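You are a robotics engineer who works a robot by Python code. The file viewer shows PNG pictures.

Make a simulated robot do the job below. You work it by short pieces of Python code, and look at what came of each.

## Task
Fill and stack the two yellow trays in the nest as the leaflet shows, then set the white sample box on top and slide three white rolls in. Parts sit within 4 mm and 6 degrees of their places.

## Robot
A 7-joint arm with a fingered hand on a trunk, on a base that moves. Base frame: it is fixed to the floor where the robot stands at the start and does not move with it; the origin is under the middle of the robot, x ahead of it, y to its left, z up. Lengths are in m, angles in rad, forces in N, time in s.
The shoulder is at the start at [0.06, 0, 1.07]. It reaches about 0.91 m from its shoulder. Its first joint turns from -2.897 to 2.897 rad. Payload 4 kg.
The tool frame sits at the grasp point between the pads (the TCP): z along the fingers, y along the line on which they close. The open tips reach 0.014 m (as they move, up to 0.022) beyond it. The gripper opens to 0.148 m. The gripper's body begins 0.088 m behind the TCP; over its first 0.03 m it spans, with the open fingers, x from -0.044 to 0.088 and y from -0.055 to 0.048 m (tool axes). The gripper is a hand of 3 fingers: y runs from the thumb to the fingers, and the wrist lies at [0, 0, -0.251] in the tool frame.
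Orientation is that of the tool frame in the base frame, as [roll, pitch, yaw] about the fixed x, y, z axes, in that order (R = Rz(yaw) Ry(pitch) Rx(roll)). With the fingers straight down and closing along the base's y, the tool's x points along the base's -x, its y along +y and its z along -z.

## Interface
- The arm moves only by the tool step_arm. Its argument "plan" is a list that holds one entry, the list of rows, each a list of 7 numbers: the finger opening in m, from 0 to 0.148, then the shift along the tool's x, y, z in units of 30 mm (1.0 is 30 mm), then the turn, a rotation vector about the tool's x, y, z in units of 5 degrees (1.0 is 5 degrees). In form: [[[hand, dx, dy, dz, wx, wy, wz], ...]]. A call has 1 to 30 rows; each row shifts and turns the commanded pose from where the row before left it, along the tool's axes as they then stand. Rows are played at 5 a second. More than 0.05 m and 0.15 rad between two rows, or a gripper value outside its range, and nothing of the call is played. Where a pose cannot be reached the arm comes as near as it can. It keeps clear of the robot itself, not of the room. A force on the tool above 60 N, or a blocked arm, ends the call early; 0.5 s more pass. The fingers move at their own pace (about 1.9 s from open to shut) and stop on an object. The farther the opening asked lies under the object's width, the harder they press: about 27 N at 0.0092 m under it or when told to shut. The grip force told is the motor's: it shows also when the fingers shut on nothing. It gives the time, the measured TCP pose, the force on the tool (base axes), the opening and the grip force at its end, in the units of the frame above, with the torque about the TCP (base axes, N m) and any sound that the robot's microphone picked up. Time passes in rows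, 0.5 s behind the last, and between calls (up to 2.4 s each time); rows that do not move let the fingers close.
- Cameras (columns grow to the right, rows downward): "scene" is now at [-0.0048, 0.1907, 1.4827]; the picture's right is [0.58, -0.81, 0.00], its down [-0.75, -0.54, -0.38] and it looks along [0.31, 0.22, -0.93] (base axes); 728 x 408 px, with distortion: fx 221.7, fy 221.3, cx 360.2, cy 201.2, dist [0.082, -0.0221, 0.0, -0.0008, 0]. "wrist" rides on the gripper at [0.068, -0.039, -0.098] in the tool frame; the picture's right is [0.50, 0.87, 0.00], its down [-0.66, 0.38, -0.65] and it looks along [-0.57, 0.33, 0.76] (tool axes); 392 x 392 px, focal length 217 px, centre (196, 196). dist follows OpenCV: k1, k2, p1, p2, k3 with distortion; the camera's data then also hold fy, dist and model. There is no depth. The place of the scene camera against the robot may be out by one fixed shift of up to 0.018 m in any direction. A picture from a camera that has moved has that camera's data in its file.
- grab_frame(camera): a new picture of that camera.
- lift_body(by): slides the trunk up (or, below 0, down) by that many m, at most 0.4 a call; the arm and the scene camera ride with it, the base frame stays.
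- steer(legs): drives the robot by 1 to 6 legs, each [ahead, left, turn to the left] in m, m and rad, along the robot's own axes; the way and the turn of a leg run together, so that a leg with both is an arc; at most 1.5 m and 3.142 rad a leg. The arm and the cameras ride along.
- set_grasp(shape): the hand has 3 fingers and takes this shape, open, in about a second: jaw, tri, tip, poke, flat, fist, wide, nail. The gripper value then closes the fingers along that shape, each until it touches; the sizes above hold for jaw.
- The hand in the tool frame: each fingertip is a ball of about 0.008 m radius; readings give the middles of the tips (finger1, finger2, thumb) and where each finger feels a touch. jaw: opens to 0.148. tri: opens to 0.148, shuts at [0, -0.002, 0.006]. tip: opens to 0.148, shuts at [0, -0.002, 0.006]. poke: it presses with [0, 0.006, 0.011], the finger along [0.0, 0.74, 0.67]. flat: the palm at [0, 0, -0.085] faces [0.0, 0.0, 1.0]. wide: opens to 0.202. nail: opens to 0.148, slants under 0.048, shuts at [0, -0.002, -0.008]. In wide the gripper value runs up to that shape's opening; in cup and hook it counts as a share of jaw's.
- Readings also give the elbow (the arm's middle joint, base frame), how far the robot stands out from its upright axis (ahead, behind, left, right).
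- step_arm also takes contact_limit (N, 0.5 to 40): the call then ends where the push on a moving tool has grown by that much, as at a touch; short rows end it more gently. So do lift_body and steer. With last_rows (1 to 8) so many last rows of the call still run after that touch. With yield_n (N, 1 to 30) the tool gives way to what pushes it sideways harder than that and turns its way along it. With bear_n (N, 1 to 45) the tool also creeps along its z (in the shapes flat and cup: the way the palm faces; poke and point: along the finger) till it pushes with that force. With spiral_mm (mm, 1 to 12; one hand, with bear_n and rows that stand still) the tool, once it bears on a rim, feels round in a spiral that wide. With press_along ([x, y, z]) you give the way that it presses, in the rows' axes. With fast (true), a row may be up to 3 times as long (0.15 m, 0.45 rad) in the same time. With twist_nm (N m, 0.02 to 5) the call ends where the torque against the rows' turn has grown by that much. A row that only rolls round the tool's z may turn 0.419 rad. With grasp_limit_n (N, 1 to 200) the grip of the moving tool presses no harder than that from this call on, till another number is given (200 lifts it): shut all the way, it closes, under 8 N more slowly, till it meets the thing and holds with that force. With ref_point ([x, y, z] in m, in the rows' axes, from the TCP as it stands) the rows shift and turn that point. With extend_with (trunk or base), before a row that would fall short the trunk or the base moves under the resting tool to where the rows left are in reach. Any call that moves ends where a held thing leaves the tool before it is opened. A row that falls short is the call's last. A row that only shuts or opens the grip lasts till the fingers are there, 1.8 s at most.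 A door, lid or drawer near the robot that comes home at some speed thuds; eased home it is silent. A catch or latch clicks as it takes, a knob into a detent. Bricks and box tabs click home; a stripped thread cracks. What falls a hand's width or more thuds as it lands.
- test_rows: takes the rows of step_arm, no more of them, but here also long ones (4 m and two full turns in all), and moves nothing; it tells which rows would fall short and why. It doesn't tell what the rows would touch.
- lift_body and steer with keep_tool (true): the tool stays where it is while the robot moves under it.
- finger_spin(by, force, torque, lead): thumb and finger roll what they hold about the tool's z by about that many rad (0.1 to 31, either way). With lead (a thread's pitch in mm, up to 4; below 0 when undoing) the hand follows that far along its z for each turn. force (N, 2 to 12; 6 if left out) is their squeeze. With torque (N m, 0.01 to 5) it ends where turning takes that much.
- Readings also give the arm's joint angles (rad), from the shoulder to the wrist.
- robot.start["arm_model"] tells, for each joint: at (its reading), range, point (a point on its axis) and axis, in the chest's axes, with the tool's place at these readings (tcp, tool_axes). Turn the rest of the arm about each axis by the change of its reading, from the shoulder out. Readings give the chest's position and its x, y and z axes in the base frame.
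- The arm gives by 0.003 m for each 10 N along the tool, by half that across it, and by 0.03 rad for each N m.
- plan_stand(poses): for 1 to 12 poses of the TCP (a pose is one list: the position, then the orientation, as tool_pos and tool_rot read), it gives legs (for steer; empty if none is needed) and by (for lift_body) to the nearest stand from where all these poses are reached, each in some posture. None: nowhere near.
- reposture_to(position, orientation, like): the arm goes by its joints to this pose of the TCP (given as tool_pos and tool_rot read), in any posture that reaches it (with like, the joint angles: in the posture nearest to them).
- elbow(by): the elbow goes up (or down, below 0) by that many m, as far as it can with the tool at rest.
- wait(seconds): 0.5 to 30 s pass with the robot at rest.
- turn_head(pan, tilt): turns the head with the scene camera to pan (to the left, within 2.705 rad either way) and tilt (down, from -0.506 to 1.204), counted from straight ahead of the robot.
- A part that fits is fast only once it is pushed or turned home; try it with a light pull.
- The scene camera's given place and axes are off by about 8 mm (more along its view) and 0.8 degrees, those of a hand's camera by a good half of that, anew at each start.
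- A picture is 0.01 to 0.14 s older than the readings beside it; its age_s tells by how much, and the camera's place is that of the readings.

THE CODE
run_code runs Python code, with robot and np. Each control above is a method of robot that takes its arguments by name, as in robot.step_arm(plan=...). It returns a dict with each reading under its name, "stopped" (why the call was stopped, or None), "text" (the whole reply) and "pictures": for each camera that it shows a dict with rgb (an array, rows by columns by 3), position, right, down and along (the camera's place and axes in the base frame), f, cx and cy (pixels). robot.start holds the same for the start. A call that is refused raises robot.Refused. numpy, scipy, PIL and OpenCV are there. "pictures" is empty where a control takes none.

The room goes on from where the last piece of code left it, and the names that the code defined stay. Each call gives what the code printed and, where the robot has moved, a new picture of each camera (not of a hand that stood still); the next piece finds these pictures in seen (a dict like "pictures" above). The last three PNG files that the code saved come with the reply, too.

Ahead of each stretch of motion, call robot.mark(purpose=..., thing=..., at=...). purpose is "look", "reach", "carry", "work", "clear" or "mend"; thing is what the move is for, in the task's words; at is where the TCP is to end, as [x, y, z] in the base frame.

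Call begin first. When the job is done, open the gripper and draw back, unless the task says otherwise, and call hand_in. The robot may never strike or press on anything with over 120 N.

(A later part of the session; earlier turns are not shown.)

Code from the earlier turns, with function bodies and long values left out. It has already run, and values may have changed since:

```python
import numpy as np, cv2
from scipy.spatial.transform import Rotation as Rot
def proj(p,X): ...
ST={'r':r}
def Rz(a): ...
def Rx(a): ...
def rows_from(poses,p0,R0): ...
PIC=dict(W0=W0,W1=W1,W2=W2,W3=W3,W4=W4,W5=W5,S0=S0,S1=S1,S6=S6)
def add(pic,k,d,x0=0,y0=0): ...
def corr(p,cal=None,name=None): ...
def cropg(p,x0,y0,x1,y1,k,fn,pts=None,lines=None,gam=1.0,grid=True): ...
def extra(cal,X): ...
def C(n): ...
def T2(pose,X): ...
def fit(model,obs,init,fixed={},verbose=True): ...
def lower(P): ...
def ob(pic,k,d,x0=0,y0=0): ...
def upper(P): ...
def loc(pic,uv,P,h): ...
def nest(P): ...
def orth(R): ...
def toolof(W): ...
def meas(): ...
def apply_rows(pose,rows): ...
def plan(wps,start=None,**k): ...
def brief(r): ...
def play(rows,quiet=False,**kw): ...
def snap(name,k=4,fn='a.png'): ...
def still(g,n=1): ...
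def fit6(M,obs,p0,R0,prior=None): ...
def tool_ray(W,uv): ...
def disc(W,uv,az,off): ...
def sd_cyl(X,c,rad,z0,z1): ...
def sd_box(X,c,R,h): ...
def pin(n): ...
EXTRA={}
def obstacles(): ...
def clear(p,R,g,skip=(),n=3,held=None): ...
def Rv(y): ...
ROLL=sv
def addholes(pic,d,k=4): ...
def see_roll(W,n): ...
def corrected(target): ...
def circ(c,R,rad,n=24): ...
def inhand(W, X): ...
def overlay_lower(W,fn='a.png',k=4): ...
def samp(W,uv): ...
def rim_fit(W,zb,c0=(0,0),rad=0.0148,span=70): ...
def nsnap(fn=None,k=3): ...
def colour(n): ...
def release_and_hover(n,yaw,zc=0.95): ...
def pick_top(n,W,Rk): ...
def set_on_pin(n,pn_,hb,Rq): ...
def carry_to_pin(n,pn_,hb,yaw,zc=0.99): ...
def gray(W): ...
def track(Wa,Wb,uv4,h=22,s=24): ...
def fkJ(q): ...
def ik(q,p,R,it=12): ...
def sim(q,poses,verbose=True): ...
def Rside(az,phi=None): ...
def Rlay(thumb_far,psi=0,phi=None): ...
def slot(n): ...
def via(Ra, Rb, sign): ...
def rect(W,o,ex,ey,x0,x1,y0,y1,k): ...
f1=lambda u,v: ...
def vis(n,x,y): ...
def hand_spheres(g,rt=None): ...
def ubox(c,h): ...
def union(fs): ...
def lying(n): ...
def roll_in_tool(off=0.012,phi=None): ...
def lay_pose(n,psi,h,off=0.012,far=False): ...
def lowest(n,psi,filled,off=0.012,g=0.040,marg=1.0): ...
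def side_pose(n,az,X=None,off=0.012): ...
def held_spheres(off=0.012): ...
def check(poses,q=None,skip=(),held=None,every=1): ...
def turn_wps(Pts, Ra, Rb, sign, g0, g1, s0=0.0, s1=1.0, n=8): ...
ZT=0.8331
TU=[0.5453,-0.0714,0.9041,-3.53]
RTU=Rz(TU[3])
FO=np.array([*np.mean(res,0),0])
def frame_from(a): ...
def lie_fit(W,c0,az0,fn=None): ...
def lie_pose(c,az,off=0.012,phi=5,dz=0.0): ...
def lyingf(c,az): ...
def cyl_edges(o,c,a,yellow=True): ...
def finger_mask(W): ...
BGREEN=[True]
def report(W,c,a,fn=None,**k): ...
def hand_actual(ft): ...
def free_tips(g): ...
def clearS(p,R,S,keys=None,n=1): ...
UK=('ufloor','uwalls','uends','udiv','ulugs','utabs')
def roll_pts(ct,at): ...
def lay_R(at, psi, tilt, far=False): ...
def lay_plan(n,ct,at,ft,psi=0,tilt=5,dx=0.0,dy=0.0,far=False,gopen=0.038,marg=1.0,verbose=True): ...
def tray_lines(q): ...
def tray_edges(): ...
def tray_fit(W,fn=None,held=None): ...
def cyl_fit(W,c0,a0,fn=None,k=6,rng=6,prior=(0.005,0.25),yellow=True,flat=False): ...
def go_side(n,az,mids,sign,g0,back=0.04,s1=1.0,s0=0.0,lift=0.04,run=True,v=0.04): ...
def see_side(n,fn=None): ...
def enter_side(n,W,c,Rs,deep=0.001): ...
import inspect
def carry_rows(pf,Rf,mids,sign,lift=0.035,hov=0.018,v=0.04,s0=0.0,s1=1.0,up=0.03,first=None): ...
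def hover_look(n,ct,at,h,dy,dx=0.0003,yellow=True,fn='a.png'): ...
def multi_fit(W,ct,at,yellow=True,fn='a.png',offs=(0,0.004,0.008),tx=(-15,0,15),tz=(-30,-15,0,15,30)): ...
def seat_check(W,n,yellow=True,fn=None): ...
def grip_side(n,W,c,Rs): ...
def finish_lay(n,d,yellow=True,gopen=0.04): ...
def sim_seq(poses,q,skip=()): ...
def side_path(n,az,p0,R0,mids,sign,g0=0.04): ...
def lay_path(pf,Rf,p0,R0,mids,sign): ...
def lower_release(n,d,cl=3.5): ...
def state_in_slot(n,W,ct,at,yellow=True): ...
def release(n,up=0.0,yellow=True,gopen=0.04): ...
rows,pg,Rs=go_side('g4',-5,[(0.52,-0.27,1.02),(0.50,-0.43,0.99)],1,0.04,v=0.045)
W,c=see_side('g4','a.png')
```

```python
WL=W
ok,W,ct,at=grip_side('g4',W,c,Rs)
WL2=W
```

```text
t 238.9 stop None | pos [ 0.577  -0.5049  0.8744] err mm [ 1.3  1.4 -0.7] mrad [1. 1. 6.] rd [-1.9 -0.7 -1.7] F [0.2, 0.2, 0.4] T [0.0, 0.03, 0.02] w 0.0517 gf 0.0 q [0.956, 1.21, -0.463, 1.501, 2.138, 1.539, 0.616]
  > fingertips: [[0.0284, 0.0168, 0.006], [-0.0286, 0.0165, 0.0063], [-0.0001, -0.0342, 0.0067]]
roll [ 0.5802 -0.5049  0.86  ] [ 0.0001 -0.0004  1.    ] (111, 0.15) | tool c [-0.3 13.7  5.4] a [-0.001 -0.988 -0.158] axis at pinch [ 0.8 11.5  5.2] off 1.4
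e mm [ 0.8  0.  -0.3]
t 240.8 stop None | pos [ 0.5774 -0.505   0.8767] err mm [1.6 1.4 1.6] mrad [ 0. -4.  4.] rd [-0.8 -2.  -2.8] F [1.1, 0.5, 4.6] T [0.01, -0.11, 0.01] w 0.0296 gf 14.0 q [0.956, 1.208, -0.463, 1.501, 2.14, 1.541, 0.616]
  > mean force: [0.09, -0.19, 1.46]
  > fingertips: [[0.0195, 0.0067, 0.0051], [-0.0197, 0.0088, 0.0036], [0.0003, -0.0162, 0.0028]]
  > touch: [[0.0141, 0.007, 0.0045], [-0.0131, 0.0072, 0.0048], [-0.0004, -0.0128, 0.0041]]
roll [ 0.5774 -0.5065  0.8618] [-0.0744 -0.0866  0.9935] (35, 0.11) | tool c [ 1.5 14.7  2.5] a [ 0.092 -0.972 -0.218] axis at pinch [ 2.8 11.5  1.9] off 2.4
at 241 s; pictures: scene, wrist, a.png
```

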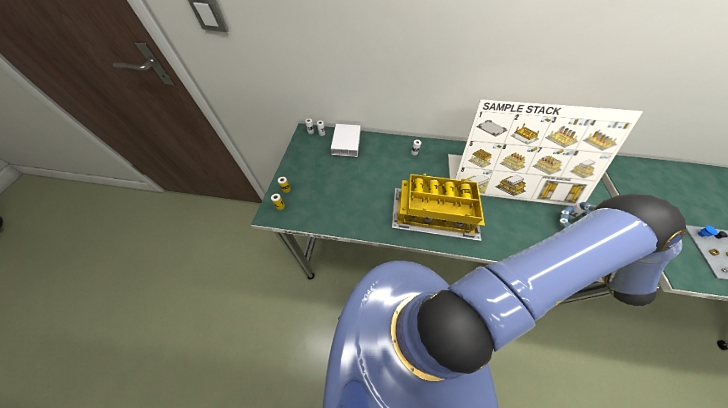

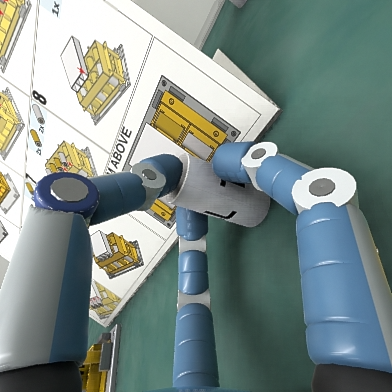

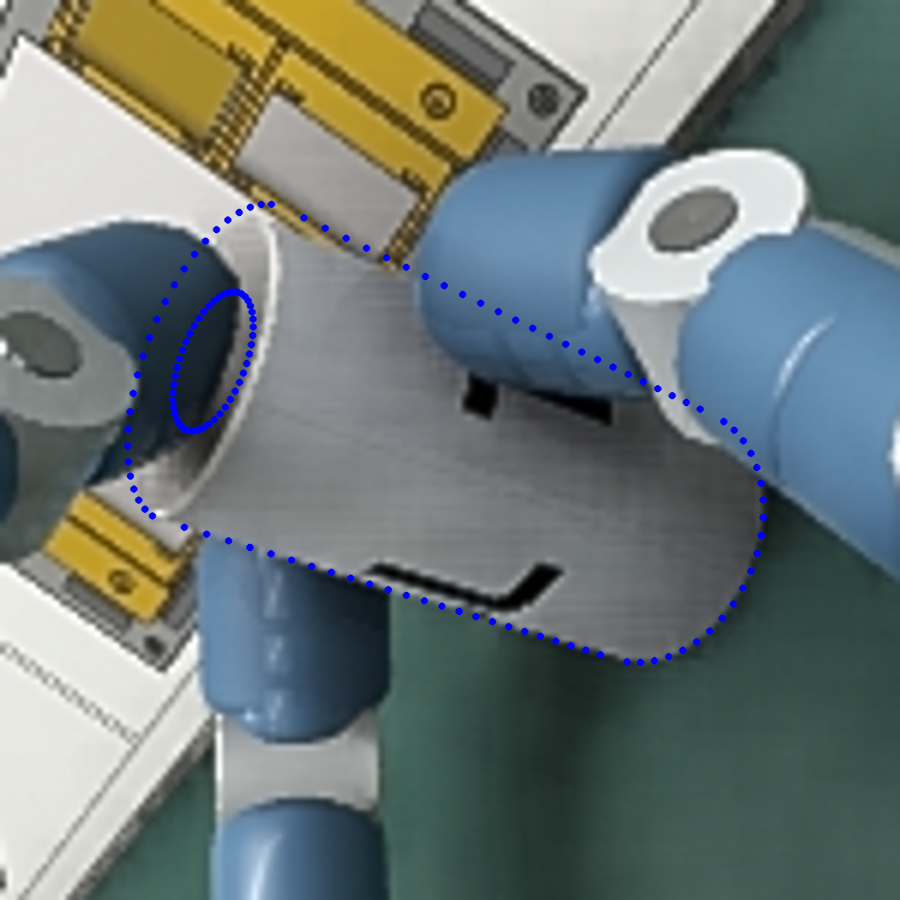

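```python
src=inspect.getsource(cyl_fit)
src=src.replace("def cyl_fit(W,c0,a0,fn=None,k=6,rng=6,prior=(0.005,0.25),yellow=True,flat=False):","def cyl_fit(W,c0,a0,fn=None,k=6,rng=6,prior=(0.005,0.25),yellow=True,flat=False,extra=None):")
src=src.replace("            return np.concatenate([e,","            if extra is not None: ex=np.concatenate([ex,extra(c1+x[:3],Rr@a1)])\n            return np.concatenate([e,")
exec(src)
def touch_extra(W):
    p,R=toolof(W);T=(np.array(W['r']['touch'])+FO)@R.T+p;m=(T[0]+T[1])/2
    def ex(c,a):
        v=m-c;v=v-a*(v@a)
        return np.concatenate([v/0.0013,[((T[2]-c)@a-0.0290)/0.0012]])
    return ex
print(W['r'].get('touch'))
BGREEN[0]=True
c,a,ct,at=report(W,[*ROLL['g4'],ZT+0.0275],[0,0,1.],'a.png',yellow=False,extra=touch_extra(W))
ROLL.pop('g4',None)
CT0=np.array([-0.001,0.023,0.0066]);AT0=np.array([0.01,-0.978,-0.21]);AT0/=np.linalg.norm(AT0)
FT0=[[0.016,0.006,0.0035],[-0.0166,0.0065,0.0035],[0.0,-0.010,0.002]]
ct,at=CT0.copy(),AT0.copy()
pf,Rf,h=lay_plan('F3',ct,at,FT0,-15,tilt=7,dx=0.0003,dy=-0.003,marg=2.0)
rows,ph=carry_rows(pf,Rf,[(0.52,-0.44,0.985),(0.49,-0.27,1.02)],-1,hov=0.016,v=0.045,first=ST['cmd'][0]+[-0.006,0,0.035])
```

```text
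[[0.0141, 0.007, 0.0045], [-0.0131, 0.0072, 0.0048], [-0.0004, -0.0128, 0.0041]]
roll [ 0.5804 -0.5042  0.8594] [-0.029  -0.0562  0.998 ] (36, 0.11) | tool c [-1.  16.6  5.5] a [ 0.058 -0.983 -0.176] axis at pinch [ 0.3 11.5  4.8] off 4.3
F3 psi -15 tilt 7 drop 30.5 (2.3, 'uwalls') roll gaps [(1.6, 'uwalls'), (2.2, 'ulugs'), (4.1, 'udiv')]
hand mm [(30.3, 'table'), (49.8, 'table'), (72.9, 'table'), (99.4, 'table'), (117.9, 'table'), (133.6, 'table'), (143.9, 'table'), (121.6, 'uends'), (104.8, 'uends'), (95.8, 'uends'), (73.5, 'uends'), (55.4, 'uends'), (46.3, 'uends'), (39.9, 'ulugs'), (9.3, 'ulugs')] min (9.3, 'ulugs', 28) | arm (0.081, 'table') ik 0.0 q [-0.15 -0.01 -0.41  2.33 -0.37  0.71  0.01] margin 0.22
30 every row is in reach
at 241 s; pictures: scene, wrist, a.png
```

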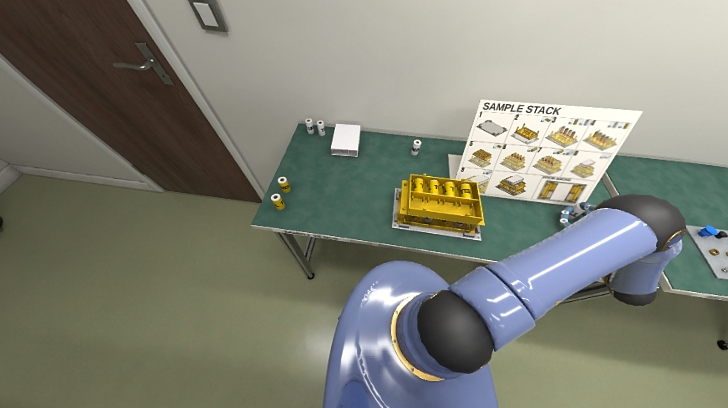

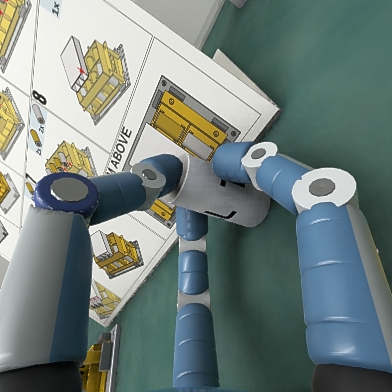

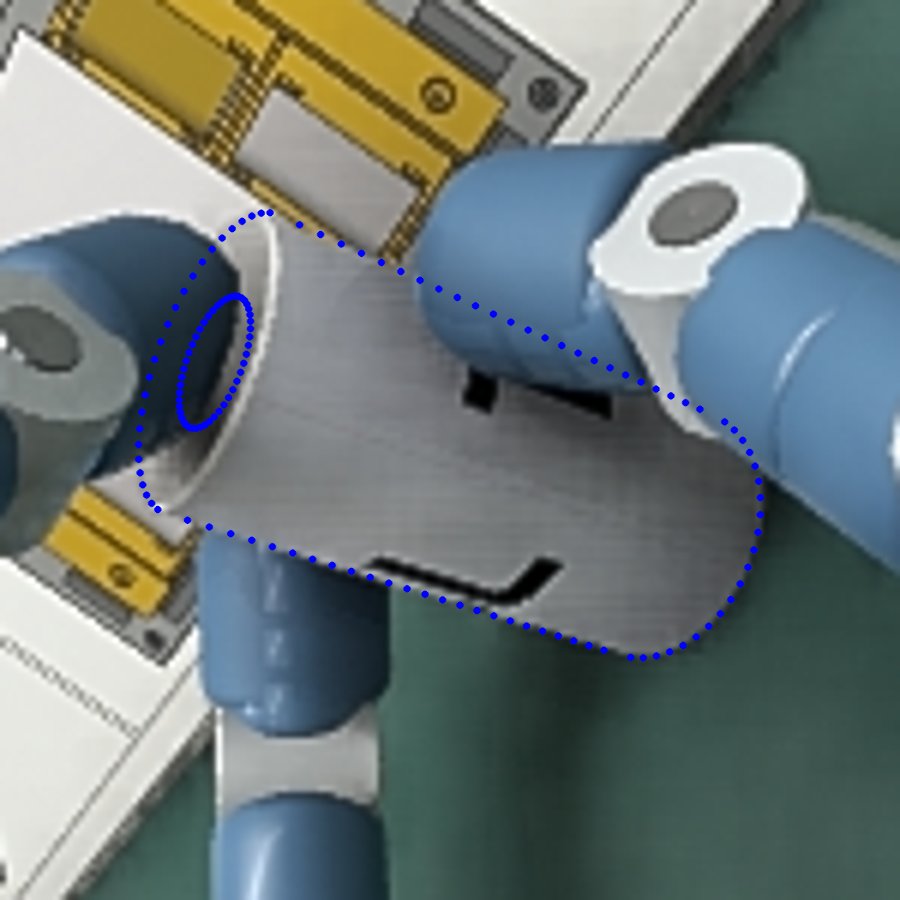

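```python
def hover_look(n,ct,at,h,dy,dx=0.0003,yellow=True,fn='a.png'):
    W=nsnap();BGREEN[0]=False;p,R=toolof(W)
    T=W['r'].get('touch');ex=touch_extra(W) if (not yellow and T and all(t is not None for t in T)) else None
    c,a,ct,at=report(W,p+R@ct,R@at,fn,rng=4,yellow=yellow,extra=ex)
    dT=tray_fit(W,'b.png',roll_pts(ct,at))
    d=slot(n)+dT+RTU@[dx,dy,h]-(p+R@ct)
    print('move mm',(d*1000).round(1),'axis in tray',(RTU.T@R@at).round(3),'tips',W['r']['fingertips'])
    return W,ct,at,dT,d
robot.mark(purpose='carry',thing='white roll to the upper tray, front row',at=[float(x) for x in pf])
r=play(rows)
W,ct2,at2,dT,d=hover_look('F3',ct,at,h,-0.003,yellow=False)
```

```text
t 247.2 stop None | pos [ 0.486  -0.1408  0.9709] err mm [ 0.7  0.9 -1. ] mrad [ 3. -2.  0.] rd [-1.9 -2.7 -1.1] F [-0.3, 0.5, -0.4] T [-0.01, -0.01, 0.0] w 0.0281 gf 14.6 q [-1.129, 0.71, -1.754, 2.335, 0.735, 0.85, -1.061]
  > fingertips: [[0.0187, 0.01, 0.0047], [-0.0184, 0.0106, 0.0046], [0.0, -0.016, 0.004]]
  > touch: [[0.0142, 0.0097, 0.0054], [-0.0137, 0.0096, 0.0052], [0.0009, -0.0106, 0.0059]]
roll [ 0.5047 -0.1437  0.9676] [-0.9908  0.1266  0.0475] (43, 0.25) | tool c [-1.7 18.4  5.4] a [ 0.093 -0.983 -0.157] axis at pinch [-0.  11.5  4.4] off 6.1
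tray shift mm [1.3 1.8 0. ] yaw -0.01 n 5 res 0.06
move mm [  5.3   1.3 -16. ] axis in tray [-0.997  0.065  0.047] tips [[0.0187, 0.01, 0.0047], [-0.0184, 0.0106, 0.0046], [0.0, -0.016, 0.004]]
at 247 s; pictures: scene, wrist, a.png, b.png
```

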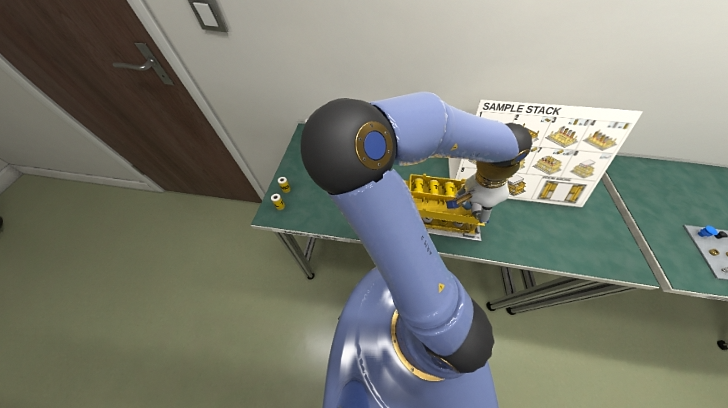

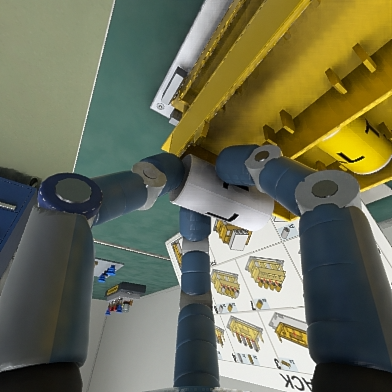

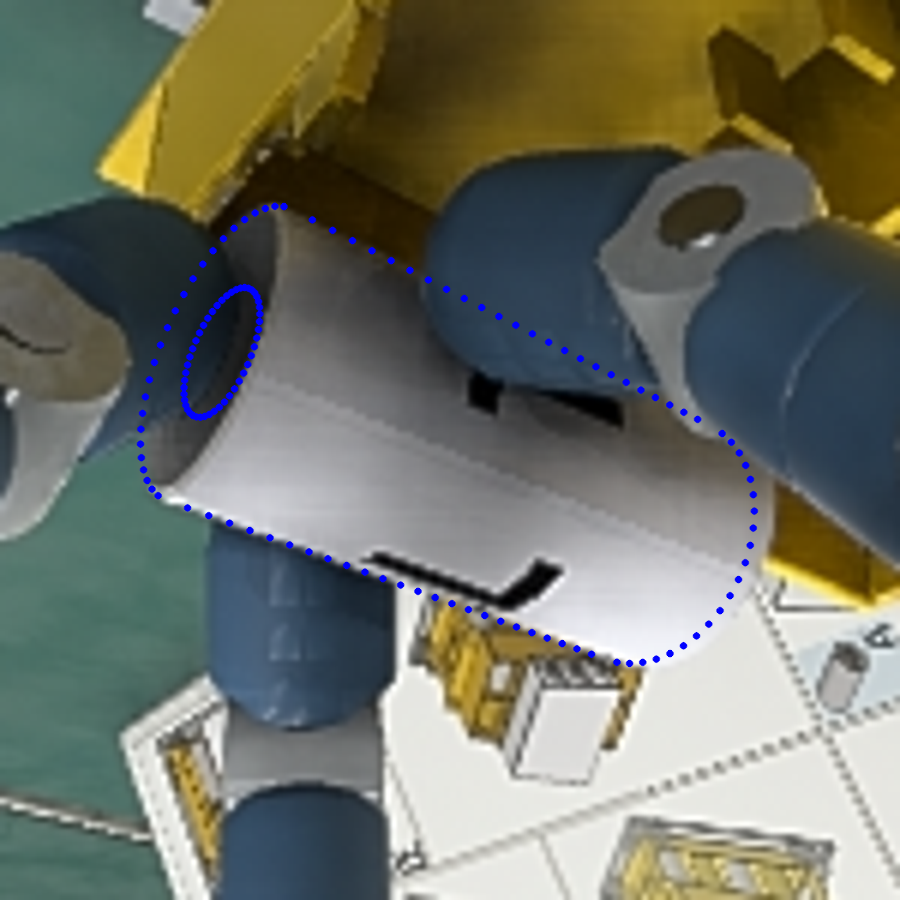

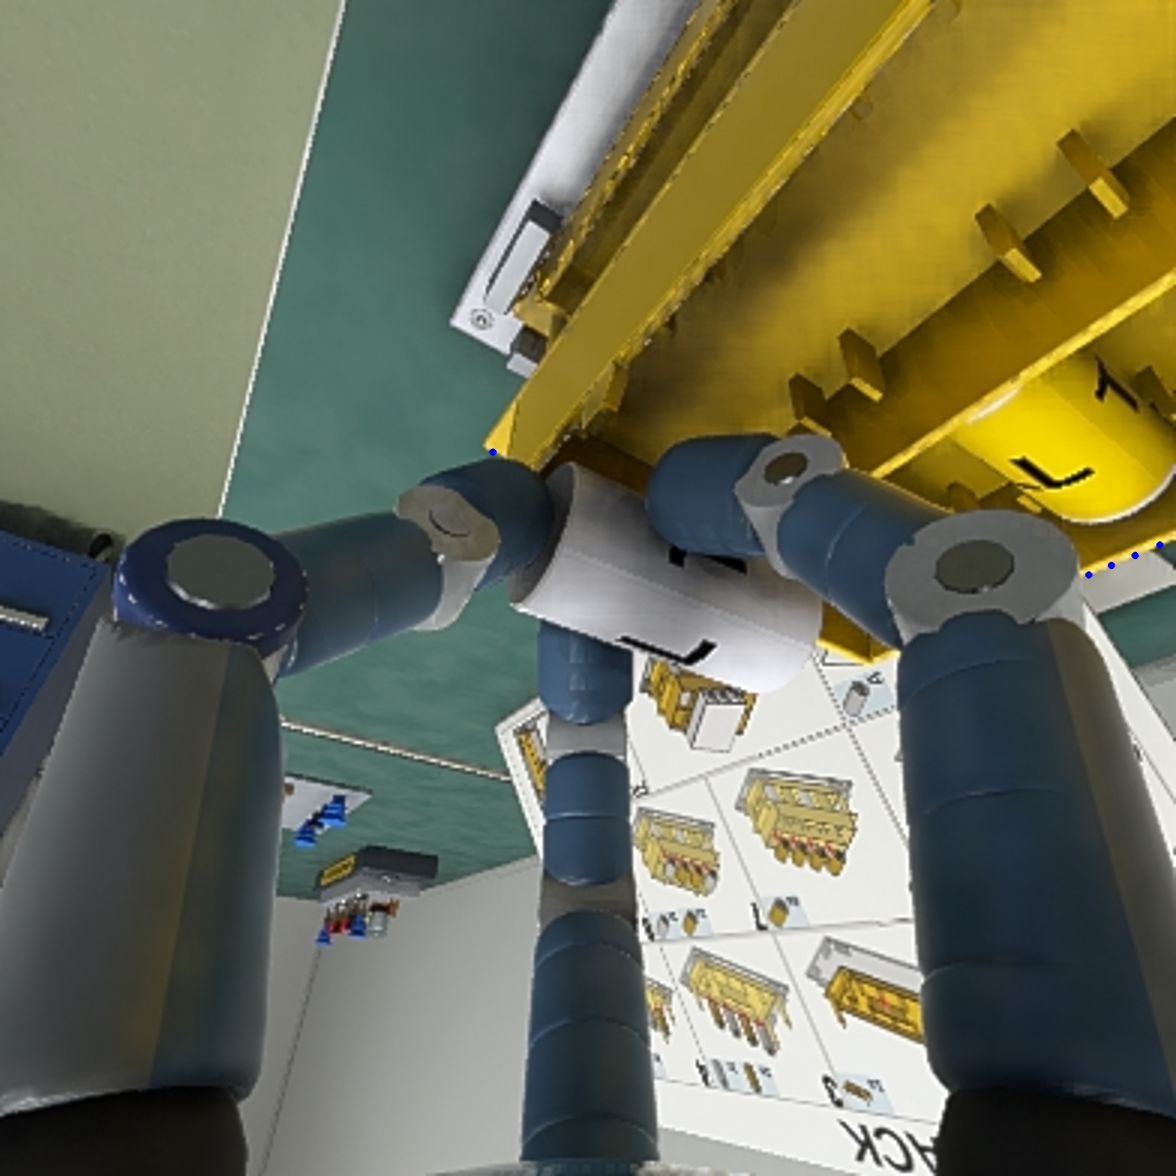

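```python
from scipy.ndimage import gaussian_filter, map_coordinates
from scipy.optimize import minimize
def ridge_pts():
    P=[];Wt=[]
    def seg(a,b,k,w=1.0):
        for x in np.linspace(a,b,k): P.append(x);Wt.append(w)
    seg((0,-0.097,0.0324),(0,0.097,0.0324),60)
    for sx in (1,-1):
        for y0,y1,k in ((-0.099,-0.069,9),(-0.052,0.052,30),(0.069,0.099,9)): seg((sx*0.0647,y0,0.0382),(sx*0.0647,y1,0.0382),k,0.7)
    for sy in (1,-1): seg((-0.062,sy*0.1012,0.0382),(0.062,sy*0.1012,0.0382),36,0.7)
    for x0,x1 in ((-0.061,-0.054),(-0.010,-0.003),(0.003,0.010),(0.054,0.061)):
        for y in (-0.072,-0.024,0.024,0.072):
            for d in (-TABY,TABY): seg((x0,y+d,TABZ),(x1,y+d,TABZ),6,1.0)
    return np.array(P),np.array(Wt)
TABY,TABZ=0.0168,0.0145
def tray_fit2(W,fn=None,held=None,x0=(0.0005,0.0018,0.0005),span=0.004):
    q=corr(W);o=q['position'];P,Wt=ridge_pts();X=T2(TU,P)+np.array(x0)
    fm=finger_mask(W);p,R=toolof(W)
    for sph in hand_actual(np.array(W['r']['fingertips']))[24:48]:
        Y=R@sph[:3]+p;dep=(Y-o)@q['along']
        if dep>0.02: cv2.circle(fm,tuple(int(v) for v in proj(q,Y)[0]),int((sph[3]+0.002)*q['f']/dep),1,-1)
    if held is not None: cv2.fillConvexPoly(fm,cv2.convexHull(proj(q,held[:,:3]@R.T+p).astype(np.int32)),1)
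    fm=cv2.dilate(fm,np.ones((7,7),np.uint8))
    uv=proj(q,X);ui=np.clip(uv.round().astype(int),0,391)
    ok=(uv.min(1)>6)&(uv.max(1)<385)&((X-o)@q['along']>0.02)&(fm[ui[:,1],ui[:,0]]==0)
    occ=[f for k,f in EXTRA.items() if k in('uwalls','uends','udiv','ulugs') or k[:2] in('LB','LF')]
    for i in np.where(ok)[0]:
        v=(o-X[i]);v/=np.linalg.norm(v);Y=X[i]-np.array(x0)+np.outer(np.arange(0.004,0.07,0.001),v)
        if min(f(Y).min() for f in occ)<0.0005: ok[i]=False
    im=W['rgb'].astype(float);Y=np.log(20+np.maximum(im[...,0]-im[...,2],0));H=gaussian_filter(Y,1.0)-gaussian_filter(Y,4.0)
    X0=T2(TU,P)[ok];w=Wt[ok]
    def sc(x):
        uv=proj(q,X0+x);return -(np.tanh(map_coordinates(H,[uv[:,1],uv[:,0]],order=1,mode='nearest')/0.3)*w).sum()+((x[2]-x0[2])/0.001)**2*0.7
    G=[np.array(x0)+[a,b,c] for a in np.arange(-span,span+1e-6,0.0007) for b in np.arange(-span,span+1e-6,0.0007) for c in (-0.001,0,0.001)]
    x=min(G,key=sc);x=minimize(lambda y:sc(y/1000),x*1000,method='Nelder-Mead',options=dict(xatol=0.02,fatol=0.001)).x/1000
    print('tray (ridges) shift mm',(x*1000).round(1),'n',ok.sum(),'score',round(-sc(x)/w.sum(),2))
    if fn: cropg(W,0,0,392,392,3,fn,pts=proj(q,X0+x))
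    return x
dT2=tray_fit2(W,'b.png',roll_pts(ct2,at2))
# check against the edge fit on earlier pictures
for k in list(PIC)[-14:]:
    Wk=PIC[k];pk,Rk=toolof(Wk)
    if np.linalg.norm(pk-slot('B1'))<0.12 and k!=list(PIC)[-1]:
        hd=roll_pts(CT0,AT0) if Wk['r']['gripper_width']<0.032 else None
        print(k);tray_fit(Wk,None,hd);tray_fit2(Wk,None,hd)
```

```text
tray (ridges) shift mm [0.8 1.7 1.1] n 64 score 0.53
W65
tray shift mm [0.9 1.7 1.9] yaw -0.1 n 39 res 0.14
tray (ridges) shift mm [0.6 1.7 2.7] n 165 score 0.36
W66
tray shift mm [0.3 1.8 0.5] yaw -0.16 n 40 res 0.12
tray (ridges) shift mm [0.  2.  1.3] n 133 score 0.51
W67
tray shift mm [0.1 1.7 0.5] yaw -0.15 n 45 res 0.19
tray (ridges) shift mm [0.  2.2 1.2] n 175 score 0.47
W71
tray shift mm [0.3 2.7 0.7] yaw -0.13 n 31 res 0.18
tray (ridges) shift mm [-0.   2.3  1. ] n 135 score 0.52
W72
tray shift mm [0.7 1.3 0.7] yaw -0.12 n 23 res 0.18
tray (ridges) shift mm [0.5 0.6 1.5] n 108 score 0.43
W73
tray shift mm [-0.6  1.2  0.6] yaw -0.18 n 35 res 0.06
tray (ridges) shift mm [0.  0.5 0.5] n 117 score 0.49
at 247 s; pictures: b.png
```

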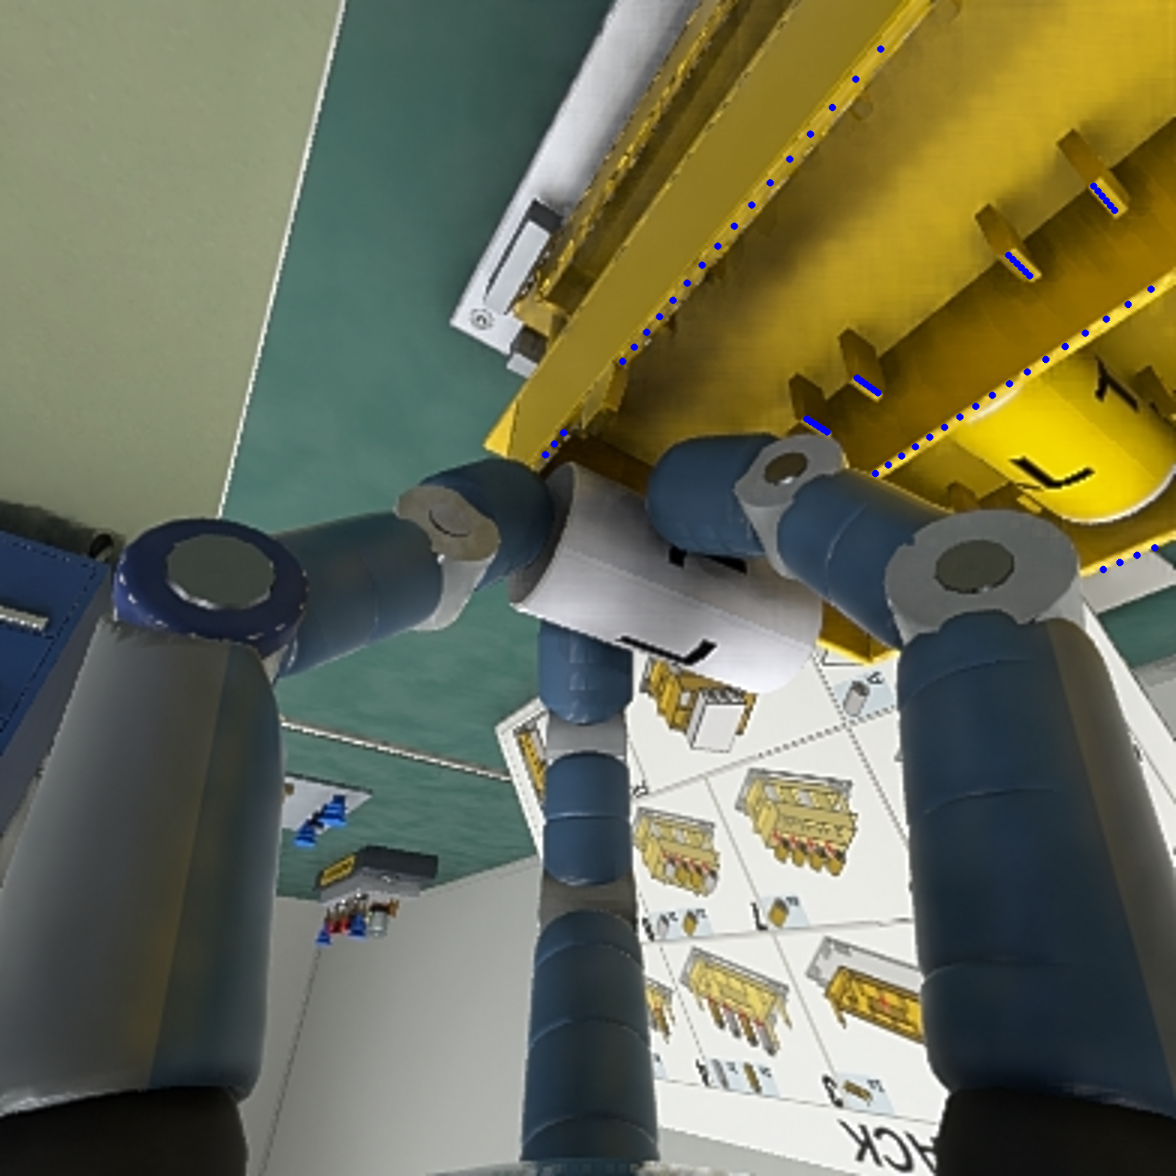

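```python
s2=inspect.getsource(cyl_edges).replace("            if facing and (v@a*sgn)>0.15:","            if (not yellow) and side>0.2 and facing: P.append(x-a*sgn*RIMO);N.append(a*sgn);T.append(3);TG.append(tg)\n            if facing and (v@a*sgn)>0.15:")
RIMO=0.0002
exec(s2)
src2=src.replace("        G=G*np.exp(-(ts/rg)**2*0.7)","        G=np.where((T==3)[:,None],np.abs((A-B).sum(2))*0.58,G)\n        G=G*np.exp(-(ts/rg)**2*0.7)")
exec(src2)
p,R=toolof(W);BGREEN[0]=False
for o in (0,0.002):
  for ax in (-3,3):
    c,a,ct3,at3=report(W,p+R@(ct2-at2*o),R@Rz(ax)@at2,'a.png',rng=4,yellow=False,extra=touch_extra(W))
```

```text
roll [ 0.5042 -0.143   0.9679] [-0.9995  0.0106 -0.0293] (52, 0.16) | tool c [-1.  17.9  4.9] a [-0.    -0.999 -0.054] axis at pinch [ 0.  11.5  4.6] off 5.5
roll [ 0.5045 -0.1436  0.9676] [-0.9931  0.1123  0.0331] (47, 0.28) | tool c [-1.5 18.2  5.3] a [ 0.082 -0.987 -0.139] axis at pinch [ 0.  11.5  4.5] off 5.9
roll [ 0.5046 -0.1434  0.9678] [-0.9914  0.1226  0.0469] (46, 0.25) | tool c [-1.4 18.2  5.2] a [ 0.089 -0.984 -0.155] axis at pinch [ 0.2 11.5  4.2] off 5.9
roll [ 0.5045 -0.1434  0.9677] [-0.9909  0.1253  0.0495] (49, 0.26) | tool c [-1.4 18.2  5.2] a [ 0.091 -0.983 -0.158] axis at pinch [ 0.1 11.5  4.3] off 5.9
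at 247 s; pictures: a.png
```

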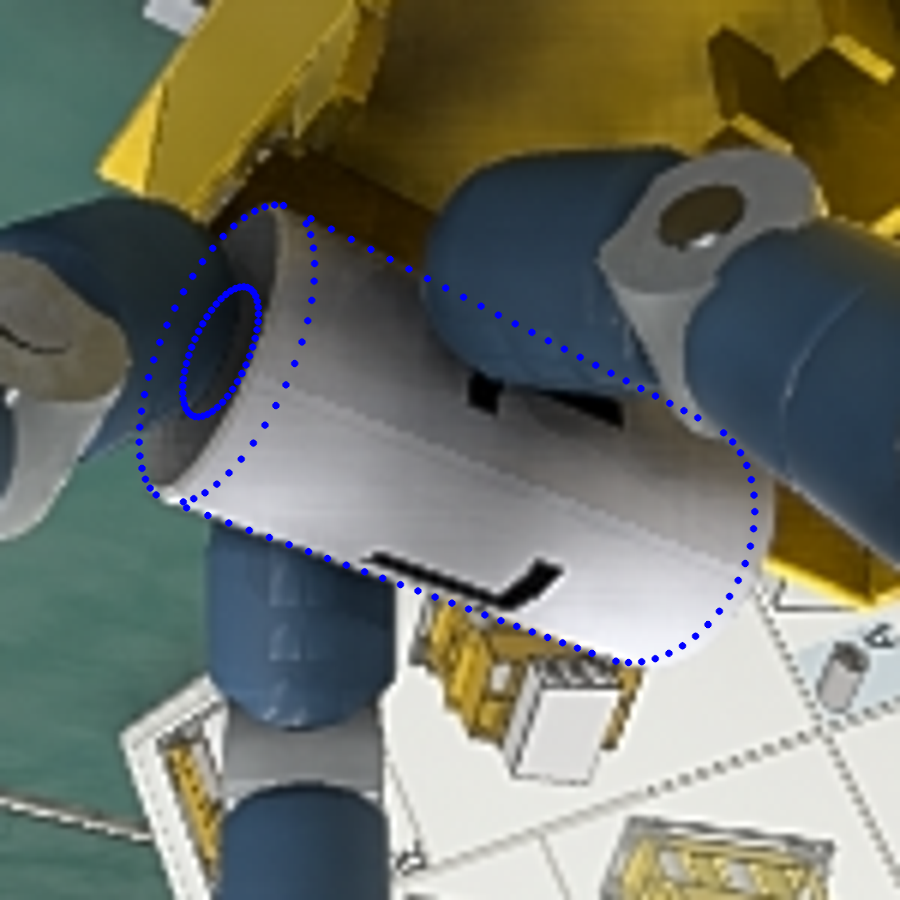

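```python
def multi_fit(W,ct,at,yellow=True,fn='a.png',offs=(0,0.003),tx=(-8,0,8),tz=(-16,-8,0,8,16),show=4):
    p,R=toolof(W);res=[];BGREEN[0]=False
    T=W['r'].get('touch');ex=touch_extra(W) if (not yellow and T and all(t is not None for t in T)) else None
    for o in offs:
        for ax in tx:
            for az in tz:
                a_=Rz(ax)@Rx(az)@at; pin_=np.array([0,0.007,0.0045])
                s=(pin_-ct)@at
                c_=ct+at*s-a_*(s+o)
                try: c,a,qq=cyl_fit(W,p+R@c_,R@a_,None,rng=4,yellow=yellow,prior=(0.01,0.4),extra=ex)
                except Exception as e: continue
                res.append((qq[0]-60*qq[1],qq,R.T@(c-p),R.T@a))
    res.sort(key=lambda x:-x[0])
    for x in res[:show]: print(x[1],(x[2]*1000).round(1),x[3].round(3))
    return report(W,p+R@res[0][2],R@res[0][3],fn,rng=2,yellow=yellow,extra=ex)
c,a,ct3,at3=multi_fit(W,ct2,at2,yellow=False,offs=(-0.002,0,0.002))
```

```text
(53, 0.13) [-1.  17.9  4.8] [-0.001 -0.999 -0.053]
(53, 0.14) [-0.8 17.9  4.7] [-0.004 -0.999 -0.049]
(54, 0.17) [-1.  17.9  4.8] [-0.001 -0.999 -0.051]
(52, 0.14) [-0.9 17.9  4.7] [-0.003 -0.999 -0.052]
roll [ 0.5042 -0.1427  0.9681] [-0.9995  0.0078 -0.0313] (52, 0.16) | tool c [-0.8 17.8  4.7] a [-0.002 -0.999 -0.051] axis at pinch [ 0.2 11.5  4.4] off 5.5
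at 247 s; pictures: a.png
```

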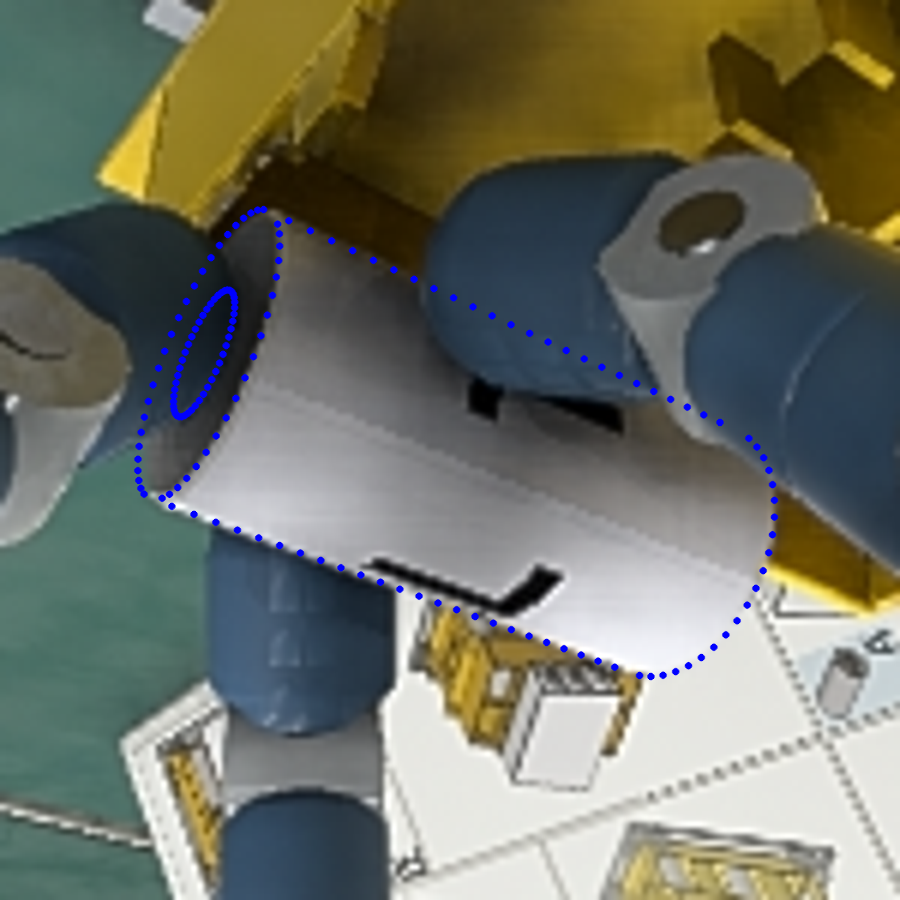

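```python
def hover_look(n,ct,at,h,dy,dx=0.0003,yellow=True,fn='a.png',multi=True):
    W=nsnap();BGREEN[0]=False;p,R=toolof(W)
    if multi: c,a,ct,at=multi_fit(W,ct,at,yellow,fn,offs=(-0.005,-0.002,0.001),tx=(-5,0,5),tz=(-12,-6,0,6,12),show=2)
    else: c,a,ct,at=multi_fit(W,ct,at,yellow,fn,offs=(0,0.0015),tx=(0,),tz=(-4,0,4),show=1)
    dT=tray_fit2(W,'b.png',roll_pts(ct,at))
    d=slot(n)+dT+RTU@[dx,dy,h]-(p+R@ct)
    print('move mm',(d*1000).round(1),'axis in tray',(RTU.T@R@at).round(3),'tips',W['r']['fingertips'])
    return W,ct,at,dT,d
def realign(n,W,ct,at,dT,psi,dy,hov,tilt=6,marg=2.0,dx=0.0003):
    p,R=toolof(W)
    pf,Rf,h=lay_plan(n,ct,at,W['r']['fingertips'],psi,tilt=tilt,dx=dx,dy=dy,marg=marg)
    t=ST['cmd'][0]+(pf+dT-p);Rcmd=Rf@R.T@ST['cmd'][1]
    print('shift',((pf+dT-p)*1000).round(1),'turn',np.degrees(Rot.from_matrix(Rf@R.T).as_rotvec()).round(1))
    r=play(plan([(t+[0,0,hov],Rcmd,0.0)],v=0.008,w=0.06,ease=False))
    return h
h=realign('F3',W,ct3,at3,dT2,-15,-0.003,0.013)
W,ct2,at2,dT,d=hover_look('F3',ct3,at3,h,-0.003,yellow=False,multi=False)
```

```text
F3 psi -15 tilt 6 drop 29.5 (2.0, 'ulugs') roll gaps [(1.8, 'uwalls'), (2.3, 'ulugs'), (3.8, 'udiv')]
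shift [  6.1   1.1 -13.9] turn [ 0.1  7.8 -3.1]
t 248.3 stop None | pos [ 0.4903 -0.1399  0.9701] err mm [-1.1  0.7 -0.9] mrad [-2. -3. -2.] rd [-2.8 -2.9 -1.4] F [-0.3, 0.1, 0.1] T [-0.02, 0.0, 0.0] w 0.0281 gf 14.2 q [-1.014, 0.798, -1.651, 2.21, 0.663, 0.998, -0.946]
  > fingertips: [[0.0187, 0.01, 0.0047], [-0.0184, 0.0106, 0.0046], [0.0, -0.016, 0.004]]
  > touch: [[0.0144, 0.0099, 0.0042], [-0.0138, 0.0098, 0.0044], [0.0008, -0.0108, 0.006]]
(59, 0.28) [-0.8 17.8  4.4] [ 0.01  -0.999 -0.054]
roll [ 0.5077 -0.1428  0.9651] [-0.9919  0.0753  0.1025] (59, 0.3) | tool c [-0.8 17.8  4.4] a [ 0.009 -0.999 -0.053] axis at pinch [ 0.3 11.5  4.1] off 5.4
tray (ridges) shift mm [1.  1.6 1.6] n 70 score 0.3
move mm [  2.1   0.1 -12.9] axis in tray [-0.995  0.014  0.103] tips [[0.0187, 0.01, 0.0047], [-0.0184, 0.0106, 0.0046], [0.0, -0.016, 0.004]]
at 248 s; pictures: scene, wrist, a.png, b.png
```

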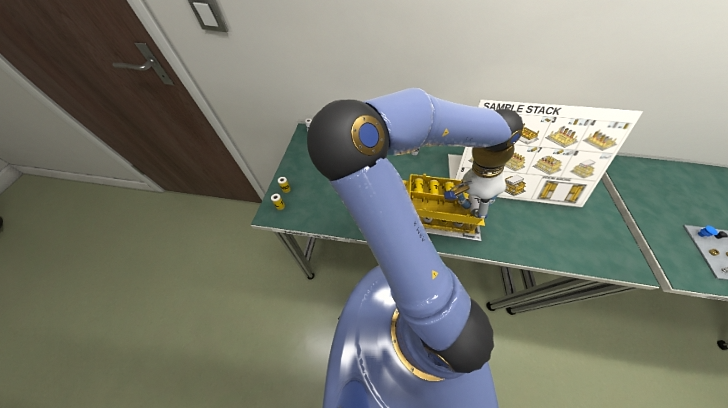

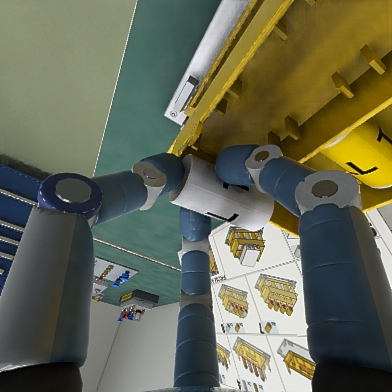

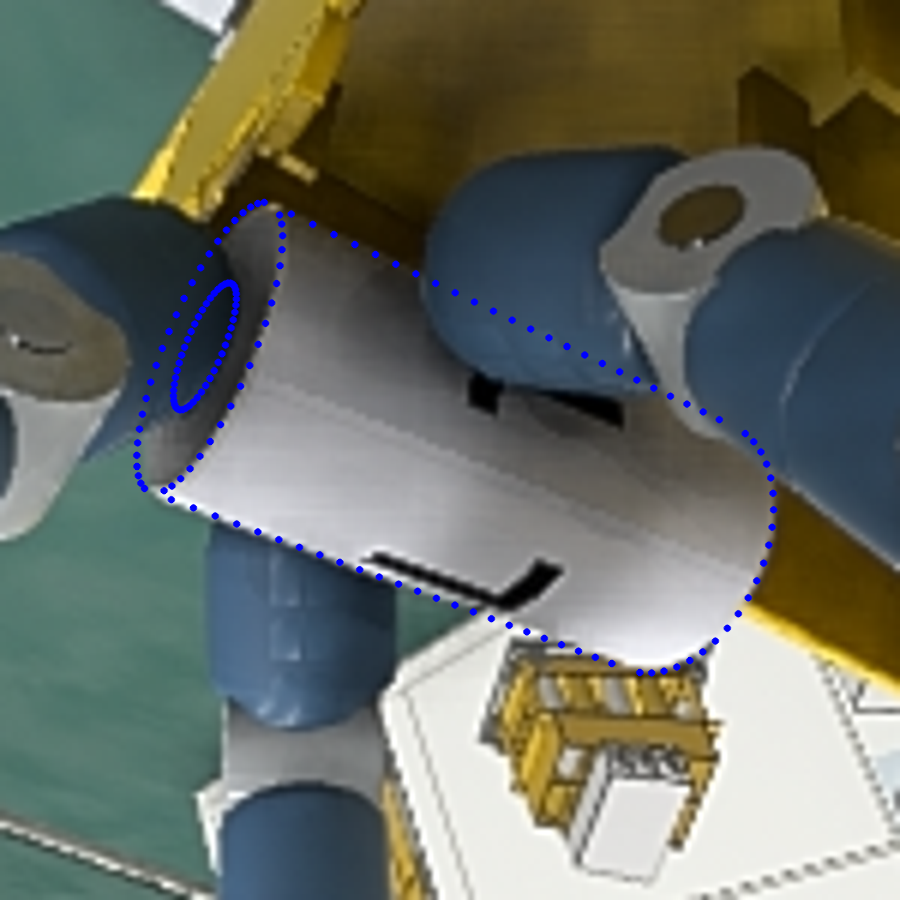

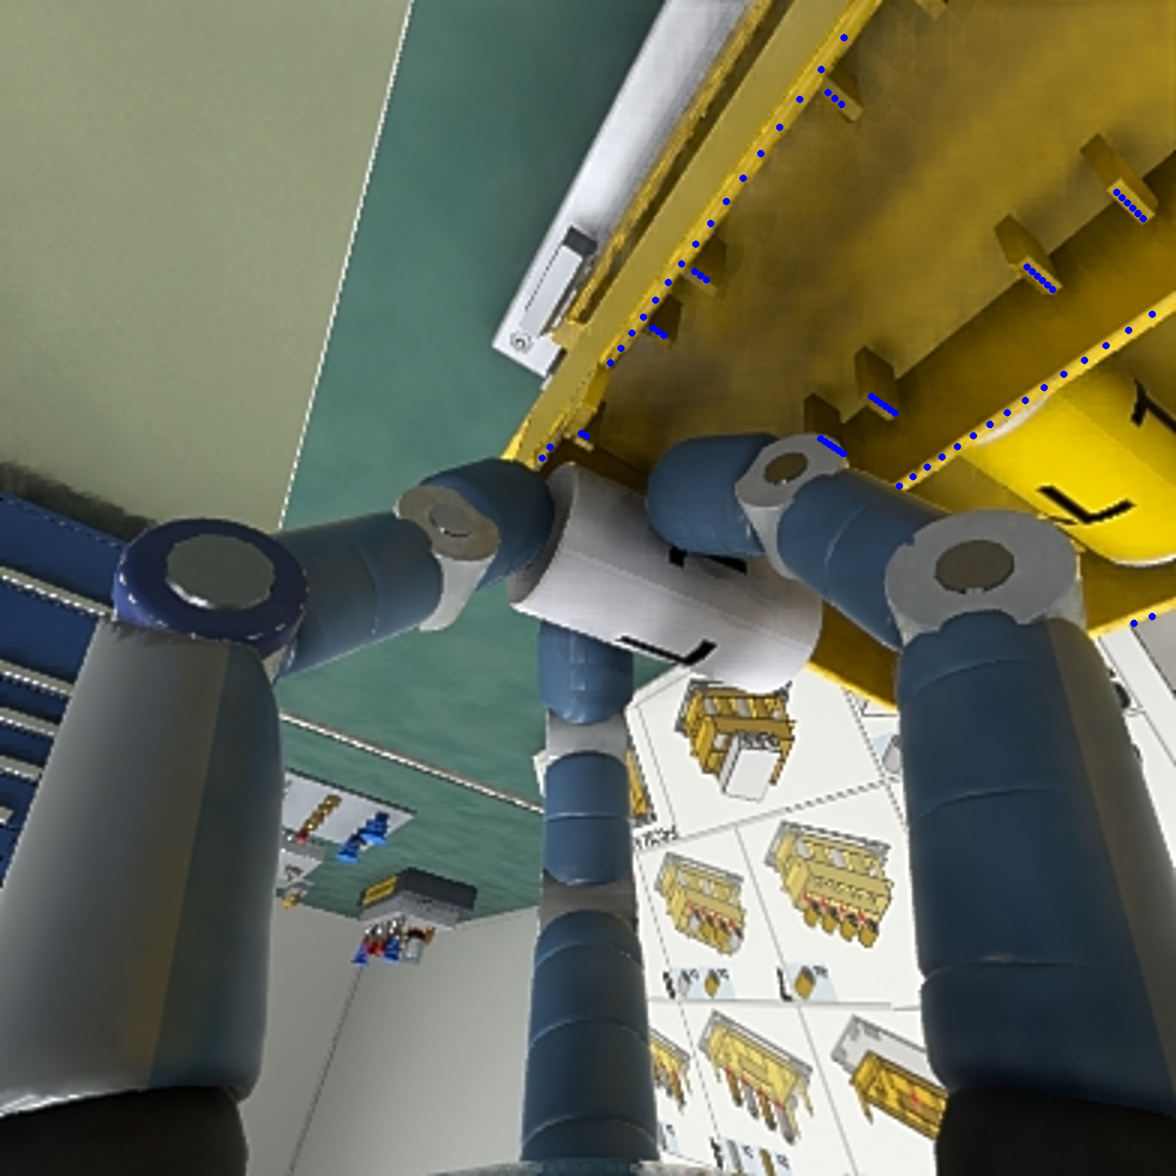

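```python
def state_in_slot(n,W,ct,at,yellow=True):
    p,R=toolof(W)
    c,a,ct3,at3=multi_fit(W,ct,at,yellow,'a.png',offs=(0,0.0015),tx=(0,),tz=(-4,0,4),show=1)
    dT=tray_fit2(W,None,roll_pts(ct3,at3));off=(c-slot(n)-dT)@RTU
    print('roll in slot frame mm',(off*1000).round(1),'axis',(a@RTU).round(3))
    print(clearS(p-dT,R,roll_pts(ct3,at3),UK,3), clearS(p-dT,R,hand_actual(np.array(W['r']['fingertips'])),UK,3))
    return off,a@RTU
def lower_and_release(n,d,ct,at,dy,yellow=True):
    r=lower_release(n,d,3.0)
    W=nsnap();off,ax=state_in_slot(n,W,ct,at,yellow)
    if -0.0013<off[0]<0.0019 and abs(off[1])<max(0.0025,abs(dy)+0.0015) and off[2]<0.034 and abs(ax[1])<0.07:
        return release(n,0.0015 if r['stopped'] else 0.0,yellow)
    print('NOT released');return W
W=lower_and_release('F3',d,ct2,at2,-0.003,False)
```

```text
t 249.4 stop None | pos [ 0.4929 -0.1404  0.9566] err mm [-0.5  0.  -1.5] mrad [-1. -2. -1.] rd [-2.3 -0.8 -0.8] F [1.7, -1.3, -0.4] T [-0.06, -0.01, 0.02] w 0.0283 gf 13.8 q [-0.993, 0.803, -1.607, 2.218, 0.686, 0.967, -0.946]
  > fingertips: [[0.0187, 0.01, 0.0047], [-0.0189, 0.0104, 0.0038], [0.0, -0.016, 0.004]]
  > touch: [[0.0142, 0.0096, 0.0054], [-0.0143, 0.0103, 0.0047], [0.0003, -0.0118, 0.0058]]
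(58, 0.26) [-1.1 18.4  4.7] [-0.012 -1.    -0.028]
roll [ 0.5109 -0.1436  0.9514] [-0.9952  0.0472  0.0853] (57, 0.3) | tool c [-1.  18.3  4.6] a [-0.013 -1.    -0.028] axis at pinch [-0.  11.5  4.4] off 6.0
tray (ridges) shift mm [ 1.4  0.6 -0.1] n 59 score 0.43
roll in slot frame mm [ 1.  -2.8 30.5] axis [-0.996 -0.014  0.085]
[(2.7, 'uwalls'), (2.9, 'udiv'), (3.0, 'ulugs')] [(2.0, 'ulugs'), (3.7, 'uwalls'), (9.0, 'uends')]
t 250.8 stop None | pos [ 0.493  -0.1404  0.957 ] err mm [-0.5  0.1 -1.1] mrad [-0. -3. -2.] rd [-2.4 -0.8 -0.8] F [-0.1, 0.2, -0.1] T [0.01, 0.01, -0.02] w 0.0397 gf 0.0 q [-0.995, 0.803, -1.609, 2.218, 0.686, 0.967, -0.946]
  > mean force: [0.08, 0.08, -0.1]
  > fingertips: [[0.0244, 0.0135, 0.0066], [-0.0238, 0.0126, 0.006], [0.0004, -0.027, 0.0055]]
tray shift mm [-4.6  2.1  0.7] yaw 0.11 n 26 res 0.18
F3 off mm [-2.6 -0.9  0.1] axis [-1.     0.001 -0.003] (77, 0.43)
at 251 s; pictures: scene, wrist, a.png
```

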